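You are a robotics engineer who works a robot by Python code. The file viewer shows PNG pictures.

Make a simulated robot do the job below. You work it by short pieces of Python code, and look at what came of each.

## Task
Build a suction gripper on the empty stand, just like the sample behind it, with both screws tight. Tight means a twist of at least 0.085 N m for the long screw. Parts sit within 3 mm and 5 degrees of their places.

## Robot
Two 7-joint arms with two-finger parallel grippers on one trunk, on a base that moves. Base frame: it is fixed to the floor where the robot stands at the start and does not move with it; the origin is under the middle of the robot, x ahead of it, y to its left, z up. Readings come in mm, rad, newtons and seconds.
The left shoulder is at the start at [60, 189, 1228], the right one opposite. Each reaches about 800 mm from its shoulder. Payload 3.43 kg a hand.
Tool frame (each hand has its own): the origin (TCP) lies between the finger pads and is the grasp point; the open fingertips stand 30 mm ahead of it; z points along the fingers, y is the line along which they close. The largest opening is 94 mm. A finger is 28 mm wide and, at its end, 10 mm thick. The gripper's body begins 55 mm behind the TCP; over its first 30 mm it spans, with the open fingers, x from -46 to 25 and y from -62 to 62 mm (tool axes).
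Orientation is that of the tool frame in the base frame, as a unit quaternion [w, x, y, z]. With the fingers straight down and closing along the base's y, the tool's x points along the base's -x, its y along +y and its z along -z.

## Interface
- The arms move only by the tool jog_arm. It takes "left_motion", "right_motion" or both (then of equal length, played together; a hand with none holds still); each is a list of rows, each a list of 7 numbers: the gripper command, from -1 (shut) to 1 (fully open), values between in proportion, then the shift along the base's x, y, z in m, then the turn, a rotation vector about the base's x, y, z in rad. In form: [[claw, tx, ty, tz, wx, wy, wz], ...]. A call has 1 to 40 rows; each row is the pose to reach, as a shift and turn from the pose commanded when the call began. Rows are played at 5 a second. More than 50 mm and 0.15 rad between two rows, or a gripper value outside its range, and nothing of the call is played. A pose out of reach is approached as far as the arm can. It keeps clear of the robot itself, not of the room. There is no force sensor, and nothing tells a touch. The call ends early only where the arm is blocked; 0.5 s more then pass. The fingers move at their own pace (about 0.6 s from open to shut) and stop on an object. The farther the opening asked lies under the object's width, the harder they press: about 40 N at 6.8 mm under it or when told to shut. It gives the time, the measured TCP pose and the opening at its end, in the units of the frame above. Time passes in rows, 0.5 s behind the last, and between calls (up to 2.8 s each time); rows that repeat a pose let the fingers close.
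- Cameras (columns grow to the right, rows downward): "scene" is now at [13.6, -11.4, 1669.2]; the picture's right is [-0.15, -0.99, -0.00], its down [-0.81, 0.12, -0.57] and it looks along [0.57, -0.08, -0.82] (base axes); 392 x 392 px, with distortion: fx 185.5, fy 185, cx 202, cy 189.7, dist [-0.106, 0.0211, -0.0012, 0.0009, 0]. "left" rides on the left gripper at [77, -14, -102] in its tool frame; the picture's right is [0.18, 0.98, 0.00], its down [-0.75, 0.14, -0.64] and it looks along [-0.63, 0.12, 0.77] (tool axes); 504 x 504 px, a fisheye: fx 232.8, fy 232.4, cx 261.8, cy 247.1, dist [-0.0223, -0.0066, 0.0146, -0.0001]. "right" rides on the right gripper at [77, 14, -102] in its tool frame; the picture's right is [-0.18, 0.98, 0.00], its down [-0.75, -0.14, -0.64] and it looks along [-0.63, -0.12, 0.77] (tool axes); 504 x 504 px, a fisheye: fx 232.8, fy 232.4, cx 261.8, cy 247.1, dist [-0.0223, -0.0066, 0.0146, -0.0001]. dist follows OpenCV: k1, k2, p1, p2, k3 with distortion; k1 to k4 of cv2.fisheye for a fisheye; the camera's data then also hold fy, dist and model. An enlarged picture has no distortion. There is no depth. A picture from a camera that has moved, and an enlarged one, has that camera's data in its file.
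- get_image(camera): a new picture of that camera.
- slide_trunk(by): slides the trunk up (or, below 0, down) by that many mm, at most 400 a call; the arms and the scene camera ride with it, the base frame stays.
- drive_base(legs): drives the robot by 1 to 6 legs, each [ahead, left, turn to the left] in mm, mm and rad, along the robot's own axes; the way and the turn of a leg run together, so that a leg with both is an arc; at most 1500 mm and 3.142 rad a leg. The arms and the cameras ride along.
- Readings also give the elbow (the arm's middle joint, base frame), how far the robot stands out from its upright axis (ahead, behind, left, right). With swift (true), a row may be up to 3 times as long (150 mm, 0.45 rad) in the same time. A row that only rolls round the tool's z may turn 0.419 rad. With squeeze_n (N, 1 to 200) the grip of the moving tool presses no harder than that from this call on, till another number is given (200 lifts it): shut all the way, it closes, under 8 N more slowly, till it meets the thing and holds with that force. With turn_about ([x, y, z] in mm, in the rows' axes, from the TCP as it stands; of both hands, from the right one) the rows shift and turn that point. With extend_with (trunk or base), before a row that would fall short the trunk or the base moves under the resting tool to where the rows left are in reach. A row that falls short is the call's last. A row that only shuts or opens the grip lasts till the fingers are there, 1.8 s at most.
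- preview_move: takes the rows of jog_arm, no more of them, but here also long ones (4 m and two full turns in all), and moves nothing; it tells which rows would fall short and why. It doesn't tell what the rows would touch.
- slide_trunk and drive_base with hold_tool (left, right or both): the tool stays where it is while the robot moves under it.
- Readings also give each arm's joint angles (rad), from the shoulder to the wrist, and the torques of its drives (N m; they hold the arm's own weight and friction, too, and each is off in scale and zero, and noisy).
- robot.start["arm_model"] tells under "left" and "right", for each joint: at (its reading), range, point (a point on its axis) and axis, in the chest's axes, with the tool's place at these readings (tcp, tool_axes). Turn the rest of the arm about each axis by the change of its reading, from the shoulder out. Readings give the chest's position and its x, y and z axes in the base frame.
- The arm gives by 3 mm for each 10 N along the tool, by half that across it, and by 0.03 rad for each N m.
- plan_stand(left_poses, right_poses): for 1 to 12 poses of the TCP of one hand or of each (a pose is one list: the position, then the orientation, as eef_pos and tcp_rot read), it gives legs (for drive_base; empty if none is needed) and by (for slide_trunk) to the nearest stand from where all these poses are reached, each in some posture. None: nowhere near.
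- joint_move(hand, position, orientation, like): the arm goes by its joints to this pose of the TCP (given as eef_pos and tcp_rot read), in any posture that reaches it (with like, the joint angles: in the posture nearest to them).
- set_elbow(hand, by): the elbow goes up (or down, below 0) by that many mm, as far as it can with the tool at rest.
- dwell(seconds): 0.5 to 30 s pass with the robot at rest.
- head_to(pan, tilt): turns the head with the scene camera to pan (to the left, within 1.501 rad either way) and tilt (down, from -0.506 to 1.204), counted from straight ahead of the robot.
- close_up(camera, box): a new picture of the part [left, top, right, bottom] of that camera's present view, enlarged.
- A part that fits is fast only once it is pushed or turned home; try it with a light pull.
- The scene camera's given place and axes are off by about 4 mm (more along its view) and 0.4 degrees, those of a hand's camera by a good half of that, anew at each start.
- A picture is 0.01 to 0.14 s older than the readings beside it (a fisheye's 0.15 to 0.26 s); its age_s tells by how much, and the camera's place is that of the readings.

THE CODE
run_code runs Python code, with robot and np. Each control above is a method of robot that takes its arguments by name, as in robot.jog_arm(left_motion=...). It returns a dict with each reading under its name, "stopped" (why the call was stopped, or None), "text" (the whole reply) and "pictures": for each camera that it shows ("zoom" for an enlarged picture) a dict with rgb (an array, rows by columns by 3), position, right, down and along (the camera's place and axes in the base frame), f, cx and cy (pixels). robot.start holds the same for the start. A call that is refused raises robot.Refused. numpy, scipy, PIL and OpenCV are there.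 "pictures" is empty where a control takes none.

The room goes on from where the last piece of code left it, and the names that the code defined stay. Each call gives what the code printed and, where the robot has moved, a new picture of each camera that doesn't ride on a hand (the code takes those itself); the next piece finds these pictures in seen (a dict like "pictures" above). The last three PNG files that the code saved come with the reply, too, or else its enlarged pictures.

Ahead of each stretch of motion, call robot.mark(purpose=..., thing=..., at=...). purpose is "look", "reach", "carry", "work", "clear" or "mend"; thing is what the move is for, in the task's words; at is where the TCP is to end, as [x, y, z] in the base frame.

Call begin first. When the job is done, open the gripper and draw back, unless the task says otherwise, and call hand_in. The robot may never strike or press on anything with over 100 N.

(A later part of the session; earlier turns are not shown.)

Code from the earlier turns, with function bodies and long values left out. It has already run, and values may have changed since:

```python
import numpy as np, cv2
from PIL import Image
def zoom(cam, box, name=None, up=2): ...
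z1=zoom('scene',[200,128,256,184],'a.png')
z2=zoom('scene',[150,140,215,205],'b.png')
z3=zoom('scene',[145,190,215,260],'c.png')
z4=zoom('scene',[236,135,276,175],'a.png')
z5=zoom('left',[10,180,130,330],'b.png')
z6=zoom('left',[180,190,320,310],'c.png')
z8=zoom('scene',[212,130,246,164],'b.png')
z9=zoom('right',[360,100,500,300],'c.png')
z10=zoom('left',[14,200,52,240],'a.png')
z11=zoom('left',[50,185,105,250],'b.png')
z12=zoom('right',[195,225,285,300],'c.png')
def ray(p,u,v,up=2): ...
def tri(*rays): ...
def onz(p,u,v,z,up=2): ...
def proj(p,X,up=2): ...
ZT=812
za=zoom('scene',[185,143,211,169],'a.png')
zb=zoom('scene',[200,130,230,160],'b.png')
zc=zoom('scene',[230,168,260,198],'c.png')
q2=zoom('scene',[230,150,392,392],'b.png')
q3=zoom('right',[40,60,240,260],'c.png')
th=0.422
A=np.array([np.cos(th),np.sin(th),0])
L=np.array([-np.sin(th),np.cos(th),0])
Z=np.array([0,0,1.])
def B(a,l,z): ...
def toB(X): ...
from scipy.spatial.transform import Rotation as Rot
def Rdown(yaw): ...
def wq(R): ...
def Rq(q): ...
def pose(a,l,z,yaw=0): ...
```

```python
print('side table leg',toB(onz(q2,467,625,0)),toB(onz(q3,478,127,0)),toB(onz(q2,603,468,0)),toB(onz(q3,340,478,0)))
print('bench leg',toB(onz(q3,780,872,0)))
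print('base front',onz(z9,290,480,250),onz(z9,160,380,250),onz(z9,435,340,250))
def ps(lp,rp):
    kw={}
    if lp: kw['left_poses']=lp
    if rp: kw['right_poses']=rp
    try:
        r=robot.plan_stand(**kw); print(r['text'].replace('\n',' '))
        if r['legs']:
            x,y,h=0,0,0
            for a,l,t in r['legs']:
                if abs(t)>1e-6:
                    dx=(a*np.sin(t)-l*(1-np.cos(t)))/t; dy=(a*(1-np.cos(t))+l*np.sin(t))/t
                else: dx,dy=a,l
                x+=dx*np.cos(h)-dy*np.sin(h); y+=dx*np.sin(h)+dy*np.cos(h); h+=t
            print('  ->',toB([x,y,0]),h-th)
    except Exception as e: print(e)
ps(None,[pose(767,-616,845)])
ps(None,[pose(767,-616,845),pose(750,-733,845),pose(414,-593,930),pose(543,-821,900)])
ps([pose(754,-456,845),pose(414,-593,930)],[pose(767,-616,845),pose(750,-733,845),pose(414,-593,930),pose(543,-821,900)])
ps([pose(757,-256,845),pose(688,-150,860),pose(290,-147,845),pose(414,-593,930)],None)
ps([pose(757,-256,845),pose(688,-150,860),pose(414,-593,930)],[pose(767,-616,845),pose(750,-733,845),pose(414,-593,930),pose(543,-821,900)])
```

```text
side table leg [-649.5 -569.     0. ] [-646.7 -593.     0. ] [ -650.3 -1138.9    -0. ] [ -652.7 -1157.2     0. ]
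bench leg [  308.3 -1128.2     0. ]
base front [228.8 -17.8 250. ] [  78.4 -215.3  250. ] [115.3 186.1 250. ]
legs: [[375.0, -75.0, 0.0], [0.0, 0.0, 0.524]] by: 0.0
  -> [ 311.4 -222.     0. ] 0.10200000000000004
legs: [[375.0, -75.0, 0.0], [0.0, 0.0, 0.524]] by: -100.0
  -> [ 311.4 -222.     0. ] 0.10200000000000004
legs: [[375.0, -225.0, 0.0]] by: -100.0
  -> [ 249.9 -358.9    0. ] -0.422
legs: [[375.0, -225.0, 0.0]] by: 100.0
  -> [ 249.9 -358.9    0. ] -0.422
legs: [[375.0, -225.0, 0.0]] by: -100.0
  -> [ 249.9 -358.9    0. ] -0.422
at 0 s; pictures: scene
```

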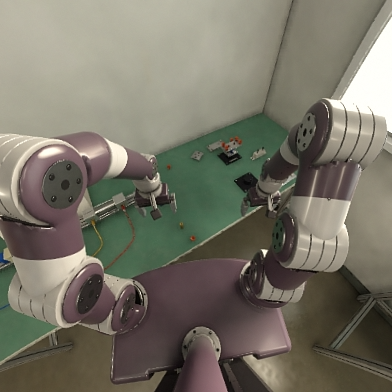

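```python
tgt=B(185,-560,0); t=th
M=np.array([[np.sin(t),-(1-np.cos(t))],[1-np.cos(t),np.sin(t)]])/t
al=np.linalg.solve(M,tgt[:2]); print(al)
robot.mark(purpose='reach',thing='adapter plate',at=[float(x) for x in B(754,-456,845)])
r=robot.drive_base(legs=[[float(al[0]),float(al[1]),t]])
print(r['text'])
r=robot.head_to(pan=0.0,tilt=1.05)
print(r['text'])
S=r
```

```text
[ 300.4 -512.6]
t: 3.8
left_eef_pos: [668.3, -213.9, 1124.2]
left_tcp_rot: [-0.001, -0.218, 0.976, 0.0]
left_finger_gap: 94.0
left_joint angles: [-0.349, 0.08, 0.291, 2.11, 0.0, 0.661, 0.349]
left_joint torques: [0.19, -7.67, -7.23, -2.65, -0.06, 0.02, 0.0]
left_elbow: [474.5, -231.8, 1521.8]
right_eef_pos: [797.8, -545.3, 1073.2]
right_tcp_rot: [-0.001, -0.216, 0.976, 0.001]
right_finger_gap: 94.1
right_joint angles: [0.297, 0.171, 0.271, 2.285, 0.0, 0.415, -0.298]
right_joint torques: [-1.1, -7.53, -5.79, -2.74, 0.09, -0.07, 0.11]
right_elbow: [655.4, -565.1, 1511.8]
trunk travel left (down, up): [-800.0, 190.0]
robot x, y, heading: [394.5, -435.8, 0.437]
stands out: [392.0, 263.0, 272.0, 330.0]
chest position: [399.6, -436.9, 1227.9]
chest axes: [[0.9061, 0.4231, -0.0012], [-0.4231, 0.9061, 0.001], [0.0015, -0.0004, 1.0]]
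head pan, tilt: [-0.147, 0.958]
t: 4.9
left_eef_pos: [667.7, -213.9, 1123.8]
left_tcp_rot: [-0.001, -0.218, 0.976, 0.0]
left_finger_gap: 94.0
left_joint angles: [-0.349, 0.08, 0.291, 2.11, 0.0, 0.661, 0.349]
left_joint torques: [0.14, -7.49, -7.11, -2.88, -0.06, -0.02, 0.01]
left_elbow: [474.5, -231.8, 1521.8]
right_eef_pos: [797.0, -545.1, 1073.3]
right_tcp_rot: [-0.001, -0.216, 0.976, 0.001]
right_finger_gap: 94.1
right_joint angles: [0.297, 0.171, 0.271, 2.285, 0.0, 0.415, -0.298]
right_joint torques: [-0.88, -7.31, -5.62, -2.81, 0.05, -0.12, 0.11]
right_elbow: [655.4, -565.1, 1511.8]
trunk travel left (down, up): [-800.0, 190.0]
robot x, y, heading: [394.4, -435.8, 0.437]
stands out: [391.0, 263.0, 272.0, 330.0]
chest position: [398.2, -437.3, 1226.9]
chest axes: [[0.9061, 0.4231, -0.0009], [-0.4231, 0.9061, 0.0005], [0.0011, -0.0001, 1.0]]
head pan, tilt: [-0.002, 1.049]
at 5 s; pictures: scene
```

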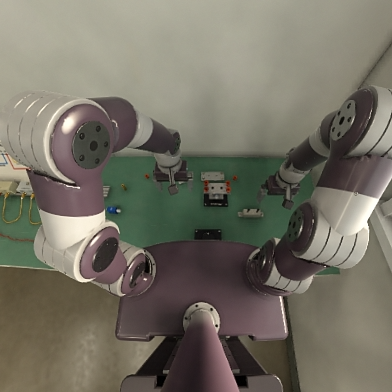

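```python
LOG=[]
def camtool(r,p,h):
    R=Rq(r[h+'_tcp_rot']); 
    return R.inv().apply(p['position']-np.array(r[h+'_eef_pos'])), R.inv().apply(np.array([p['right'],p['down'],p['along']]))
l=robot.get_image(camera='left'); rr=robot.get_image(camera='right')
print(l.keys())
np.set_printoptions(precision=4,suppress=True)
print(camtool(S,l['pictures']['left'],'left'),camtool(S,rr['pictures']['right'],'right'))
print(camtool(robot.start,z10,'left'),camtool(robot.start,z12,'right'))
np.set_printoptions(precision=1,suppress=True)
w1=zoom('scene',[196,168,238,210],'a.png')
Image.fromarray(l['pictures']['left']['rgb']).resize((1008,1008)).save('b.png')
Image.fromarray(rr['pictures']['right']['rgb']).resize((1008,1008)).save('c.png')
```

```text
dict_keys(['stopped', 'text', 'taken', 'pictures'])
(array([  77.0417,  -11.5628, -102.3549]), array([[ 0.1812,  0.9835, -0.0003],
       [-0.7537,  0.1386, -0.6425],
       [-0.6318,  0.1167,  0.7662]])) (array([  77.7838,   14.7567, -103.3469]), array([[-0.182 ,  0.9832,  0.0009],
       [-0.7538, -0.139 , -0.6423],
       [-0.6314, -0.1176,  0.7665]]))
(array([  76.4,  -12.8, -104.3]), array([[ 0.1828,  0.9831,  0.0004],
       [-0.7542,  0.1405, -0.6415],
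       [-0.6306,  0.117 ,  0.7672]])) (array([  77.8043,   13.7957, -102.0724]), array([[-0.1855,  0.9826, -0.0025],
       [-0.7529, -0.1439, -0.6422],
       [-0.6314, -0.1173,  0.7666]]))
at 5 s; pictures: a.png, b.png, c.png
```

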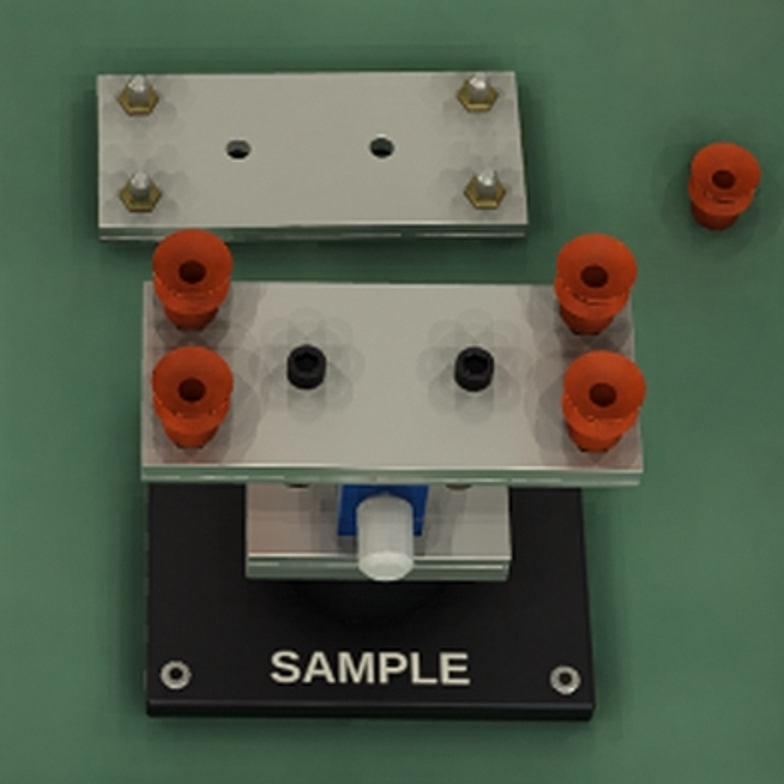

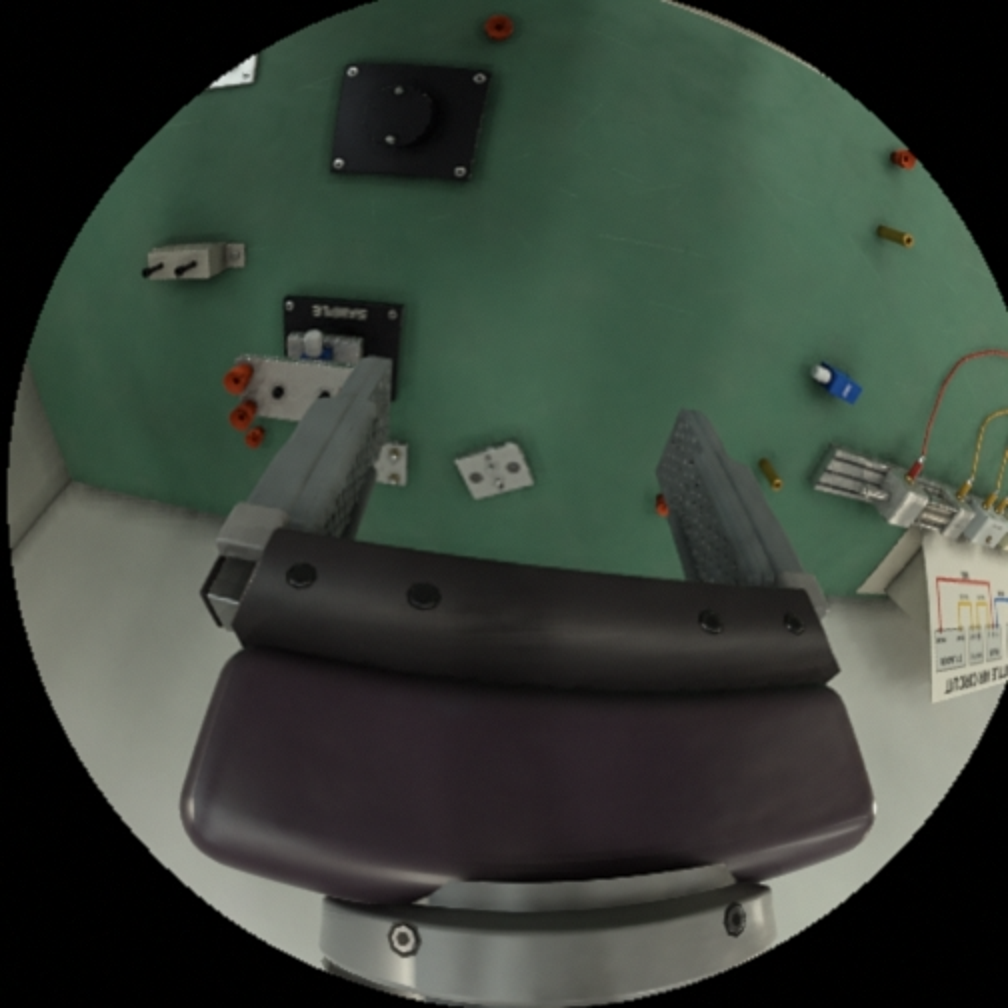

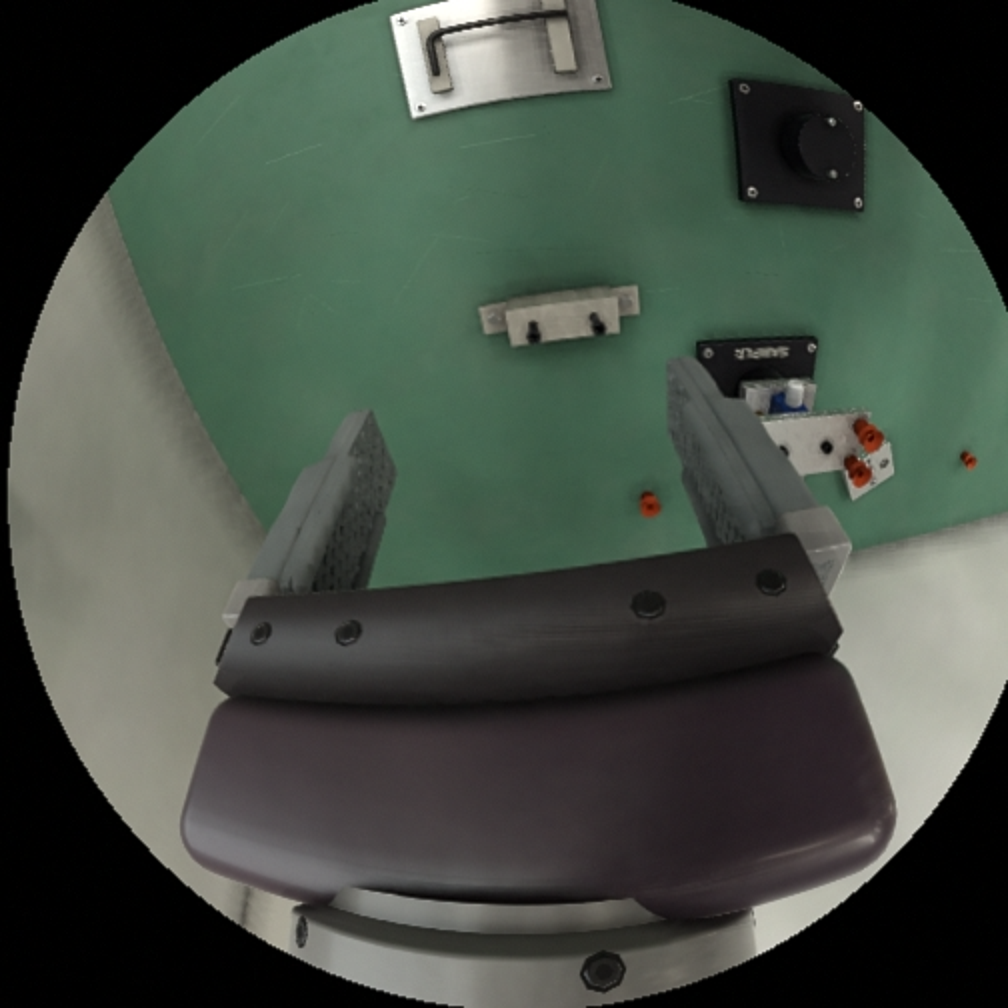

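```python
from PIL import ImageDraw
def fproj(p,X):
    X=np.atleast_2d(np.array(X,float))-p['position']
    x,y,z=X@p['right'],X@p['down'],X@p['along']
    if p.get('model')=='radial':
        k1,k2,p1,p2,k3=p['dist']; x=x/z;y=y/z;r2=x*x+y*y; s=1+k1*r2+k2*r2**2+k3*r2**3
        xd=x*s+2*p1*x*y+p2*(r2+2*x*x); yd=y*s+p1*(r2+2*y*y)+2*p2*x*y
    elif 'dist' in p:
        k=p['dist']; r=np.hypot(x,y)+1e-12; t=np.arctan2(r,z); td=t*(1+k[0]*t**2+k[1]*t**4+k[2]*t**6+k[3]*t**8)
        xd=x/r*td; yd=y/r*td
    else: xd=x/z; yd=y/z
    return np.stack([p['cx']+p['f']*xd,p['cy']+p.get('fy',p['f'])*yd],1)
def full(cam):
    p=robot.get_image(camera=cam)['pictures'][cam]; p['cam']=cam; return p
def look(cam,X,half,name=None,up=2,pf=None):
    pf=pf or full(cam)
    X=np.array(X,float); d=np.linalg.norm(X-pf['position'])
    c=fproj(pf,X)[0]; h=max(half/d*pf['f'],8)
    n=pf['rgb'].shape[0]
    box=[max(0,c[0]-h),max(0,c[1]-h),min(n,c[0]+h),min(n,c[1]+h)]
    p=zoom(cam,[float(round(b)) for b in box],name,up); p['cam']=cam
    return p
pL=full('left');pR=full('right');pS=full('scene')
w2=look('left',B(414,-593,830),75,'a.png',pf=pL)
w3=look('right',B(414,-593,830),75,'b.png',pf=pR)
w4=look('scene',B(440,-593,830),80,'c.png',pf=pS)
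print(w2['f'],w3['f'],w4['f'])
```

```text
489.6 306.6 2083.9
at 5 s; pictures: a.png, b.png, c.png
```

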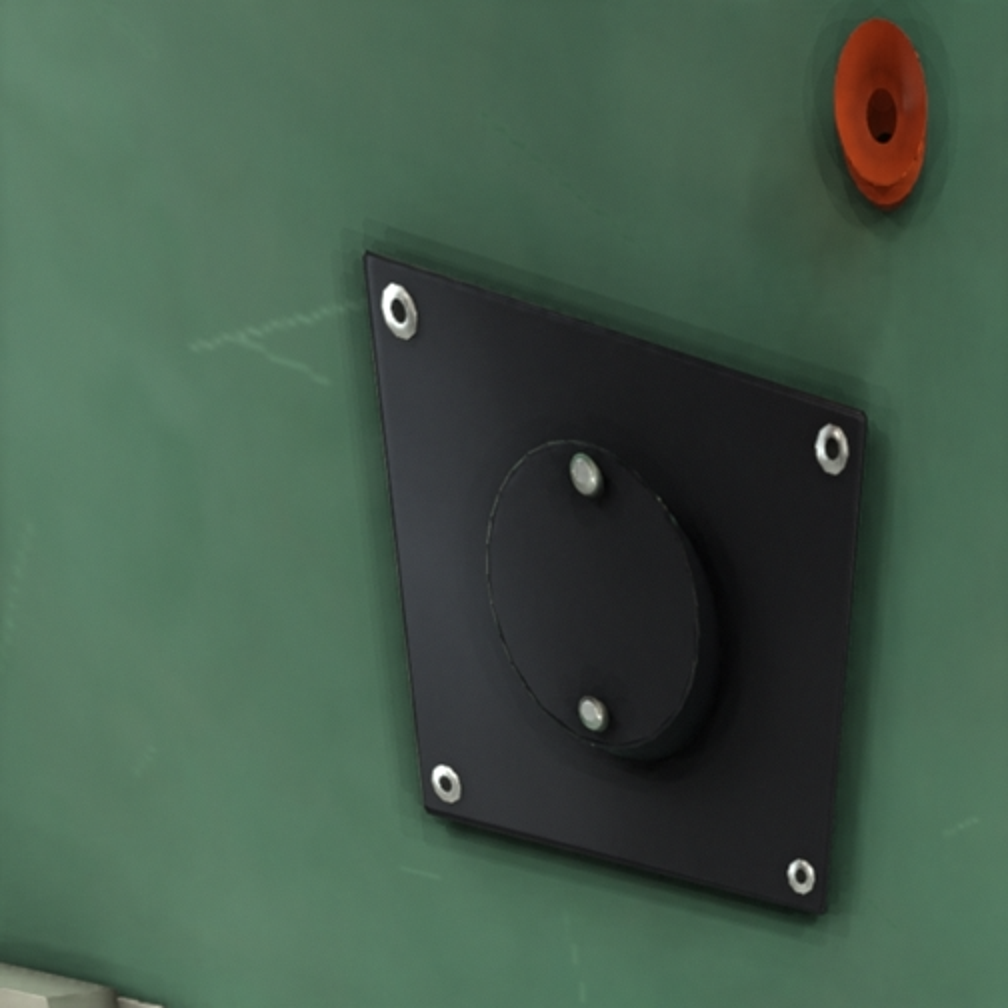

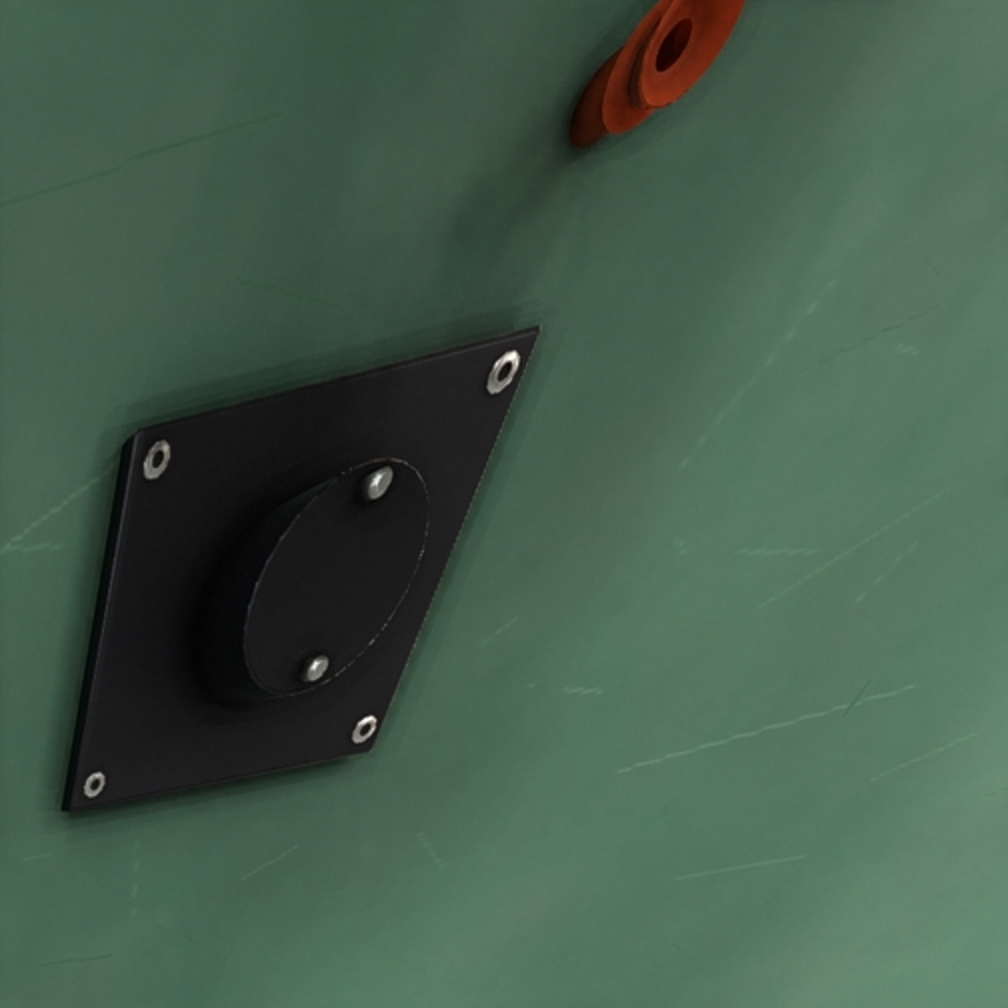

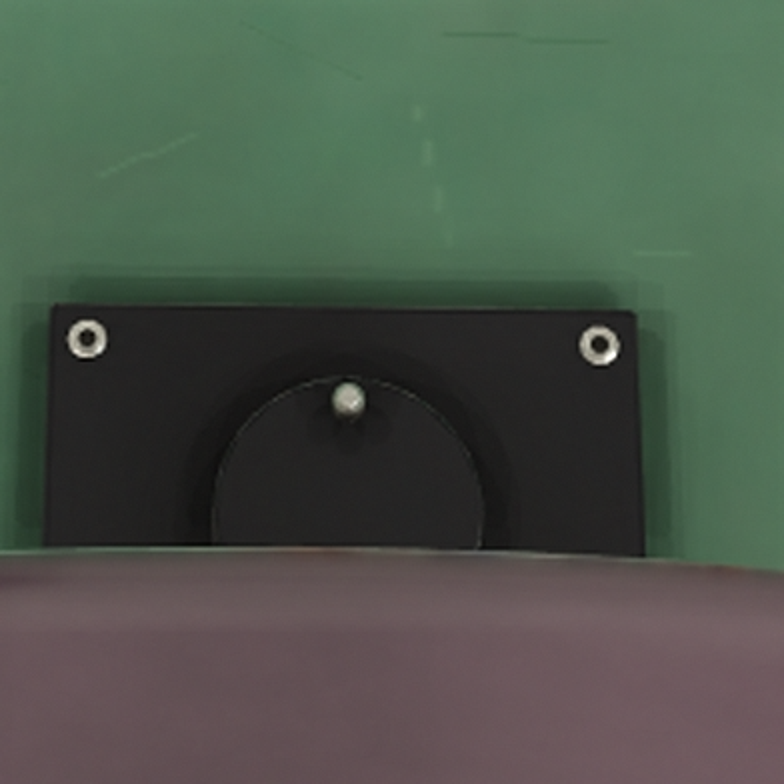

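```python
w5=look('left',B(625,-630,865),85,'a.png',pf=pL)
w6=look('right',B(625,-630,865),85,'b.png',pf=pR)
w7=look('left',B(754,-456,822),55,'c.png',pf=pL)
print(w5['f'],w6['f'],w7['f'])
```

```text
849.7 754.9 1880.2
at 5 s; pictures: a.png, b.png, c.png
```

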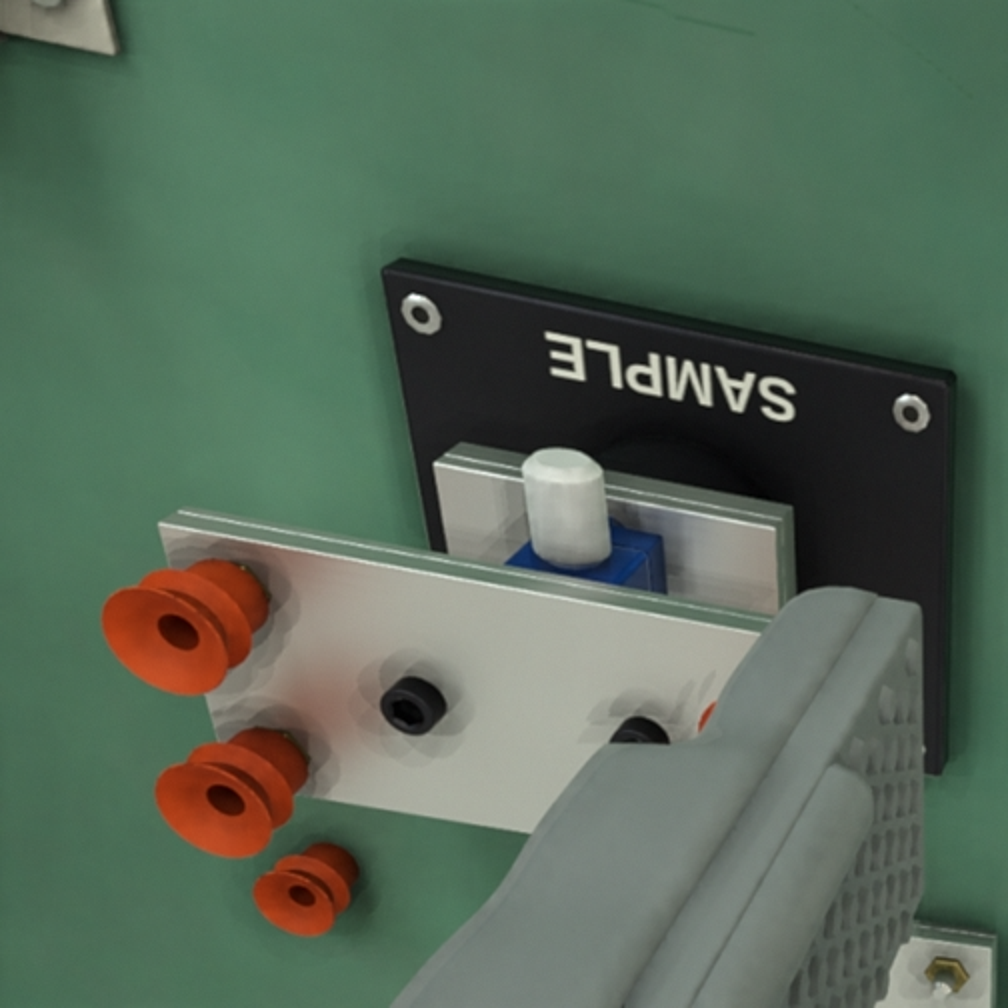

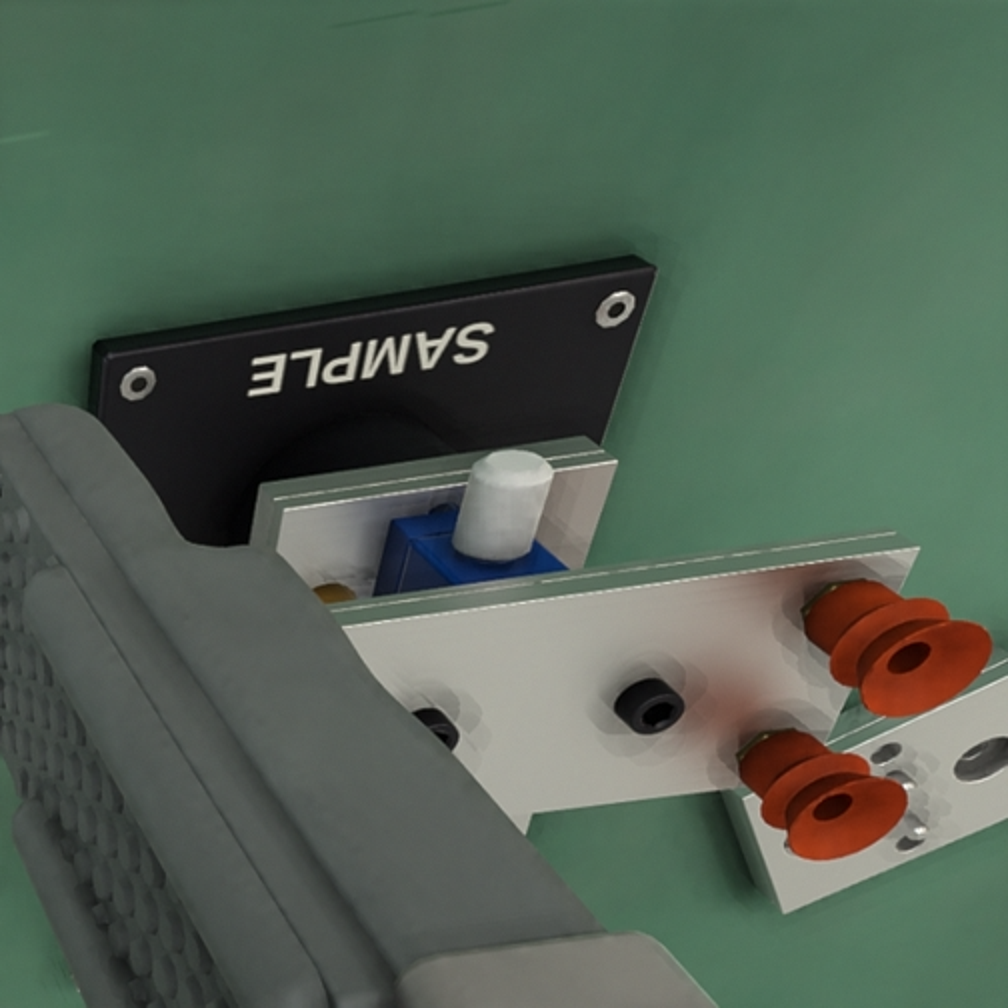

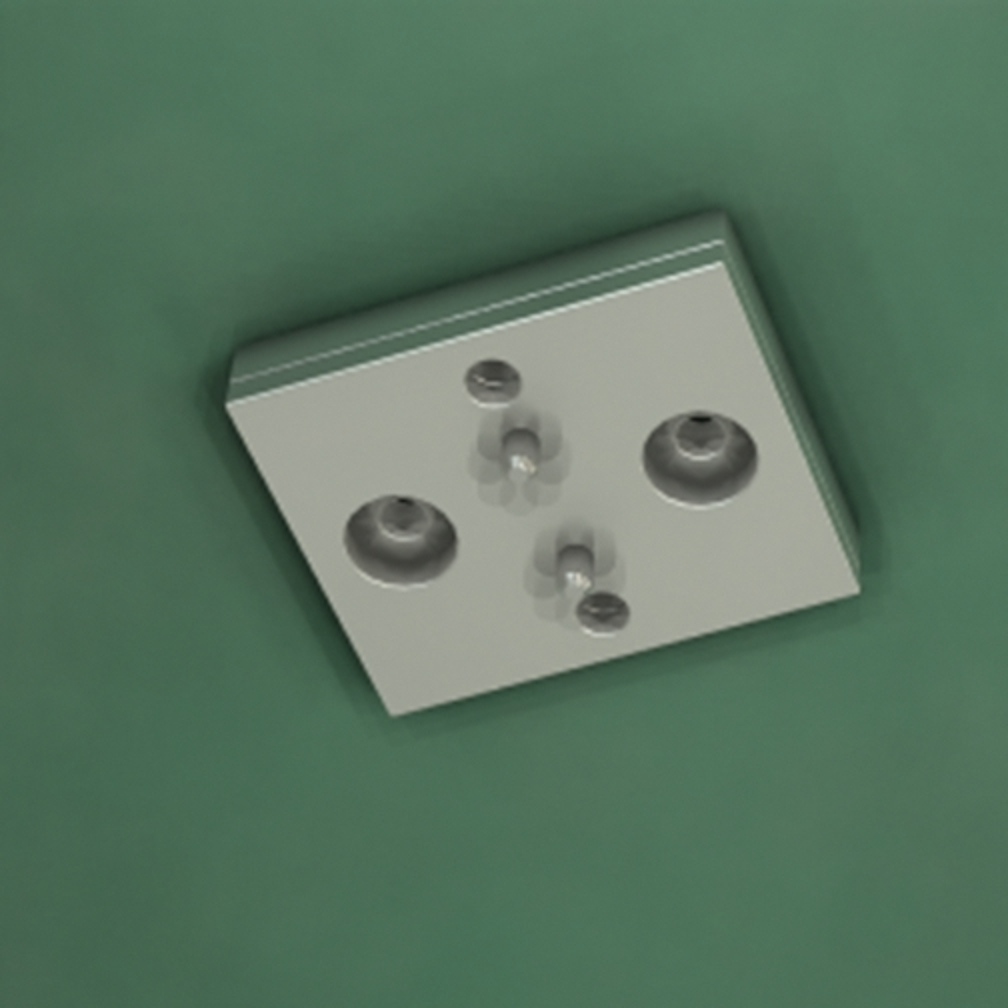

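```python
from scipy.optimize import least_squares
for n,c in [('z1','scene'),('z2','scene'),('z3','scene'),('z4','scene'),('z8','scene'),('za','scene'),('zb','scene'),('zc','scene'),('w1','scene'),('z5','left'),('z6','left'),('z10','left'),('z11','left'),('z9','right'),('z12','right')]:
    globals()[n]['cam']=c
OBS=[]
def add(p,d,up=2,s=1.5):
    for k,(u,v) in d.items(): OBS.append((p,k,(u+0.5)/up-0.5,(v+0.5)/up-0.5,s/up))
add(z11,dict(NL=(607,484),NR=(276,570),FL=(873,748),FR=(567,818)))
add(z12,dict(NL=(601,482),NR=(191,692),FL=(845,726)))
add(zc,dict(FL=(154,325),FR=(511,132),NL=(401,586)))
add(w2,dict(NR=(399,310),NL=(831,448),FR=(446,783),FL=(801,876)))
add(w3,dict(NR=(157,459),NL=(504,372),FR=(94,784),FL=(364,729)))
add(w4,dict(FL=(87,339),FR=(599,345)))
add(z8,dict(sFL=(166,578),sNL=(345,762),sNR=(640,616)))
add(w1,dict(sNL=(176,674),sNR=(565,679)))
add(w5,dict(sNR=(421,314),sNL=(911,412)))
add(w6,dict(sNR=(138,383),sNL=(616,309)))
add(za,dict(a1=(203,420),a2=(412,497),a3=(541,317),a4=(338,244),cbR=(413,312),cbL=(331,423),hN=(446,395),hF=(299,340)),s=2)
add(w7,dict(a1=(860,592),a2=(724,262),a3=(226,404),a4=(392,716),cbR=(401,540),cbL=(700,458),hN=(493,383),hF=(603,612)),s=2)
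add(w6,dict(a4=(785,912),hN=(886,753)),s=2)
add(w1,dict(sp_NL=(143,466),sp_NR=(642,472),sp_FL=(144,282),sp_FR=(630,287)),s=2)
add(z8,dict(sp_NL=(316,507),sp_NR=(689,328),sp_FL=(194,390)),s=2)
add(w5,dict(sp_NR=(159,523)),s=2); add(w6,dict(sp_NL=(920,547)),s=2)
add(w5,dict(sa_NR=(434,464)),s=2); add(w6,dict(sa_NL=(618,461),sa_NR=(283,509)),s=2); add(w1,dict(sa_NL=(247,556),sa_NR=(511,559)),s=2);add(z8,dict(sa_NL=(382,593),sa_NR=(580,499)),s=2)
add(w1,dict(lp_FL=(97,74),lp_FR=(515,72),lp_NL=(99,226),lp_NR=(527,223),lhL=(238,149),lhR=(382,147)),s=2)
add(zb,dict(lp_FL=(168,434),lp_FR=(545,255),lp_NL=(289,551),lhL=(356,430),lhR=(484,369)),s=2)
CAL={c:np.zeros(6) for c in ('left','right','scene')}
def cal(p,C=None):
    e=(C or CAL)[p['cam']]
    M=np.array([p['right'],p['down'],p['along']]).T
    U,_,Vt=np.linalg.svd(M); M=U@Vt
    M2=M@Rot.from_rotvec(e[3:]).as_matrix()
    q=dict(p); q['position']=p['position']+M@e[:3]; q['right'],q['down'],q['along']=M2.T
    return q
PTS={}
def BA(verbose=True,sp=0.3):
    names=sorted({o[1] for o in OBS}); cnt={n:sum(o[1]==n for o in OBS) for n in names}
    names=[n for n in names if cnt[n]>1]
    obs=[o for o in OBS if o[1] in names]
    X0=[tri(*[ray(cal(o[0]),o[2],o[3],1) for o in obs if o[1]==n])[0] for n in names]
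    key=lambda p:(p['cam'],)+tuple(np.round(p['position'],1))
    poses=sorted({key(o[0]) for o in obs})
    cams=['left','right','scene']
    def unpack(x):
        return {c:x[6*i:6*i+6] for i,c in enumerate(cams)}, x[18:18+3*len(names)].reshape(-1,3), x[18+3*len(names):].reshape(-1,3)
    def res(x):
        C,X,D=unpack(x); out=[]; cache={}
        for p,n,u,v,s in obs:
            if id(p) not in cache:
                q=cal(p,C); q['position']=q['position']+D[poses.index(key(p))]; cache[id(p)]=q
            out+=list((fproj(cache[id(p)],X[names.index(n)])[0]-[u,v])/s)
        for c in cams:
            k=2 if c=='scene' else 1
            out+=list(C[c][:3]/(1.6*k))+list(C[c][3:]/(0.003*k))
        return np.array(out+list(D.ravel()/sp))
    x0=np.concatenate([CAL[c] for c in cams]+X0+[np.zeros(3*len(poses))])
    sol=least_squares(res,x0,x_scale='jac',loss='soft_l1',f_scale=2)
    C,X,D=unpack(sol.x); CAL.update({c:C[c].copy() for c in cams}); PTS.update(dict(zip(names,X)))
    cov=np.linalg.inv(sol.jac.T@sol.jac); sd=np.sqrt(np.diag(cov))
    rr=sol.fun[:2*len(obs)].reshape(-1,2)
    print('rms',np.sqrt((rr**2).mean()))
    for i,c in enumerate(cams): print(c,np.round(C[c][:3],2).tolist(),np.round(C[c][3:]*1000,2).tolist(),'sd',np.round(sd[6*i:6*i+3],2).tolist(),np.round(sd[6*i+3:6*i+6]*1000,2).tolist())
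    if verbose:
        for n,x in zip(names,X): print(n,toB(x))
    for o,r_ in zip(obs,rr):
        if np.abs(r_).max()>2.5: print('outlier',o[0]['cam'],o[1],r_)
    print('pose dev',np.round(D,2).tolist())
BA()
```

```text
rms 0.3562250500230073
left [-3.73, 0.65, -0.75] [2.98, -0.44, 2.97] sd [1.32, 1.19, 1.15] [2.07, 1.4, 1.65]
right [2.33, 0.07, 1.7] [0.02, 2.79, -1.39] sd [1.53, 1.2, 1.22] [1.82, 1.89, 1.69]
scene [-2.79, 0.39, 0.45] [1.69, 6.49, 2.75] sd [2.18, 1.86, 1.82] [1.8, 2.1, 1.91]
FL [ 450.  -535.   832.9]
FR [ 449.7 -639.   832.9]
NL [ 366.3 -534.8  832.9]
NR [ 365.9 -638.6  832.7]
a1 [ 749.8 -413.   834.6]
a2 [ 701.  -440.7  835.7]
a3 [ 735.  -499.1  835.3]
a4 [ 783.1 -471.4  835.1]
cbL [ 732.2 -438.   834.7]
cbR [ 752.9 -474.3  834.9]
hF [ 759.8 -446.1  834.9]
hN [ 725.5 -466.1  834.8]
lhL [ 756.7 -593.9  830.7]
lhR [ 758.3 -636.1  830.1]
lp_FL [ 783.  -552.6  829.8]
lp_FR [ 785.7 -676.3  830.2]
lp_NL [ 729.1 -553.7  830.9]
sNL [ 585.7 -575.3  833. ]
sNR [ 585.5 -679.1  832.8]
sa_NL [ 600.5 -593.1  874.4]
sa_NR [ 600.1 -661.   874.5]
sp_FL [ 655.7 -565.9  918.1]
sp_NL [ 601.4 -565.2  920.1]
sp_NR [ 600.5 -688.5  921.1]
pose dev [[-0.12, 0.13, -0.19], [0.22, -0.14, 0.23], [0.01, 0.11, -0.02], [0.05, -0.03, -0.02], [0.07, -0.3, 0.16], [-0.25, 0.21, -0.16]]
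at 5 s; pictures: none, as the robot has not moved
```

```python
f1=zoom('left',[130,165,230,265],'a.png'); f1['cam']='left'
f2=zoom('left',[300,190,400,290],'b.png'); f2['cam']='left'
f3=zoom('left',[110,160,420,350],'c.png'); f3['cam']='left'
print(f1['f'],f2['f'],f3['f'])
```

```text
933.2 943.1 287.8
at 5 s; pictures: a.png, b.png, c.png
```

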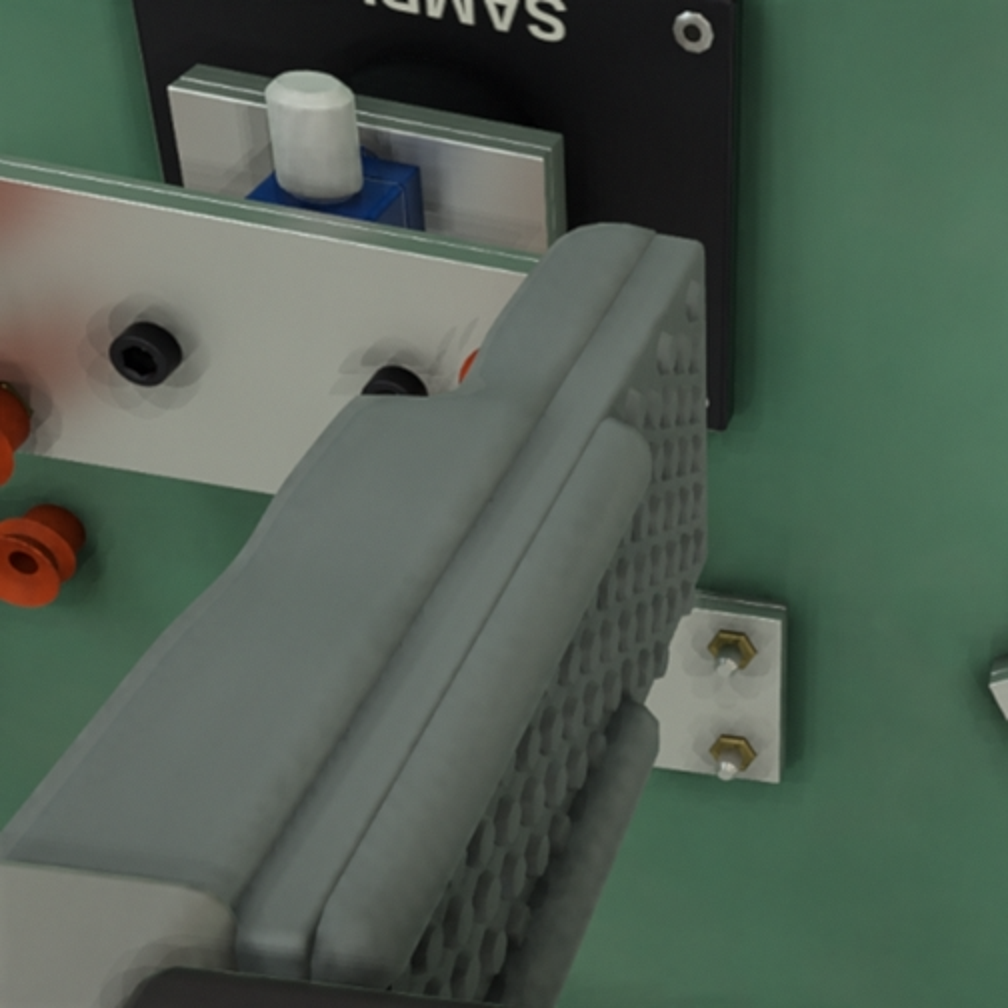

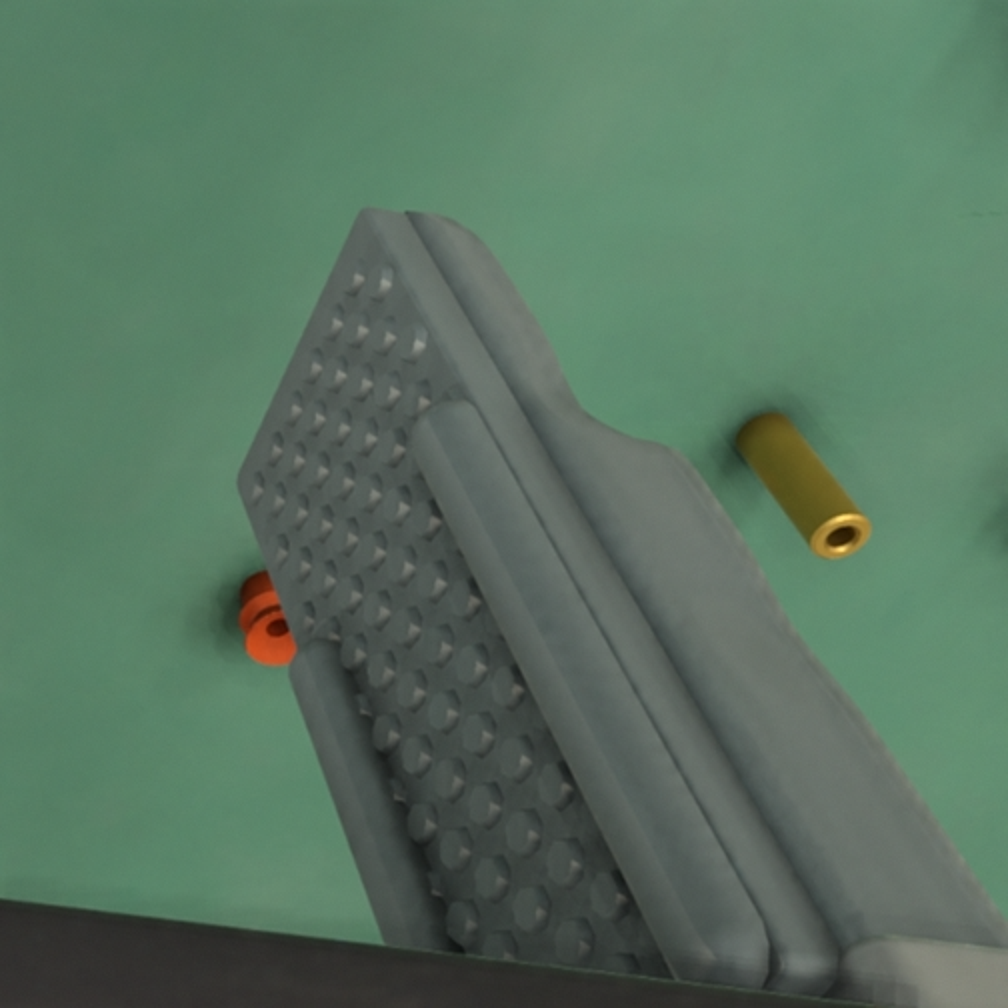

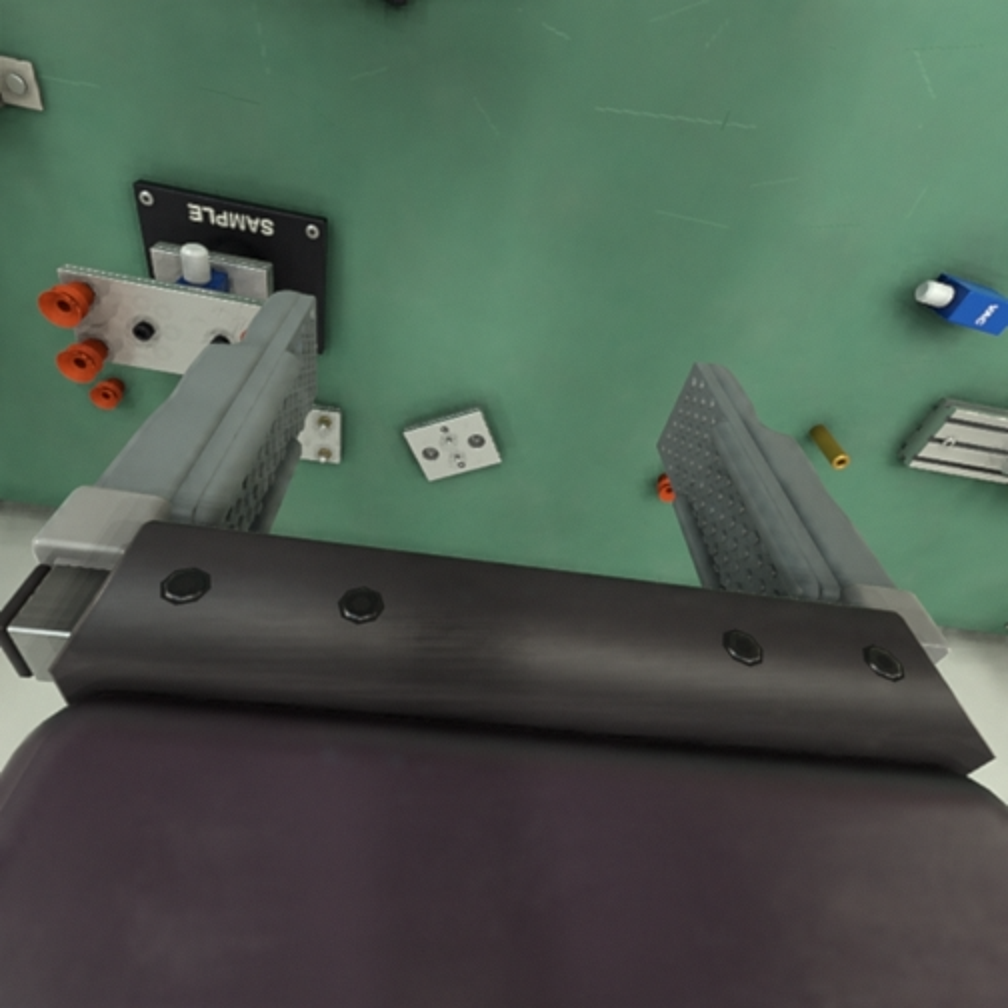

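```python
f4=zoom('right',[300,165,400,265],'a.png'); f4['cam']='right'
f5=zoom('right',[130,190,230,290],'b.png'); f5['cam']='right'
f6=zoom('right',[110,160,420,350],'c.png'); f6['cam']='right'
print(f4['f'],f5['f'],f6['f'])
```

```text
907.6 967.5 287.8
at 5 s; pictures: a.png, b.png, c.png
```

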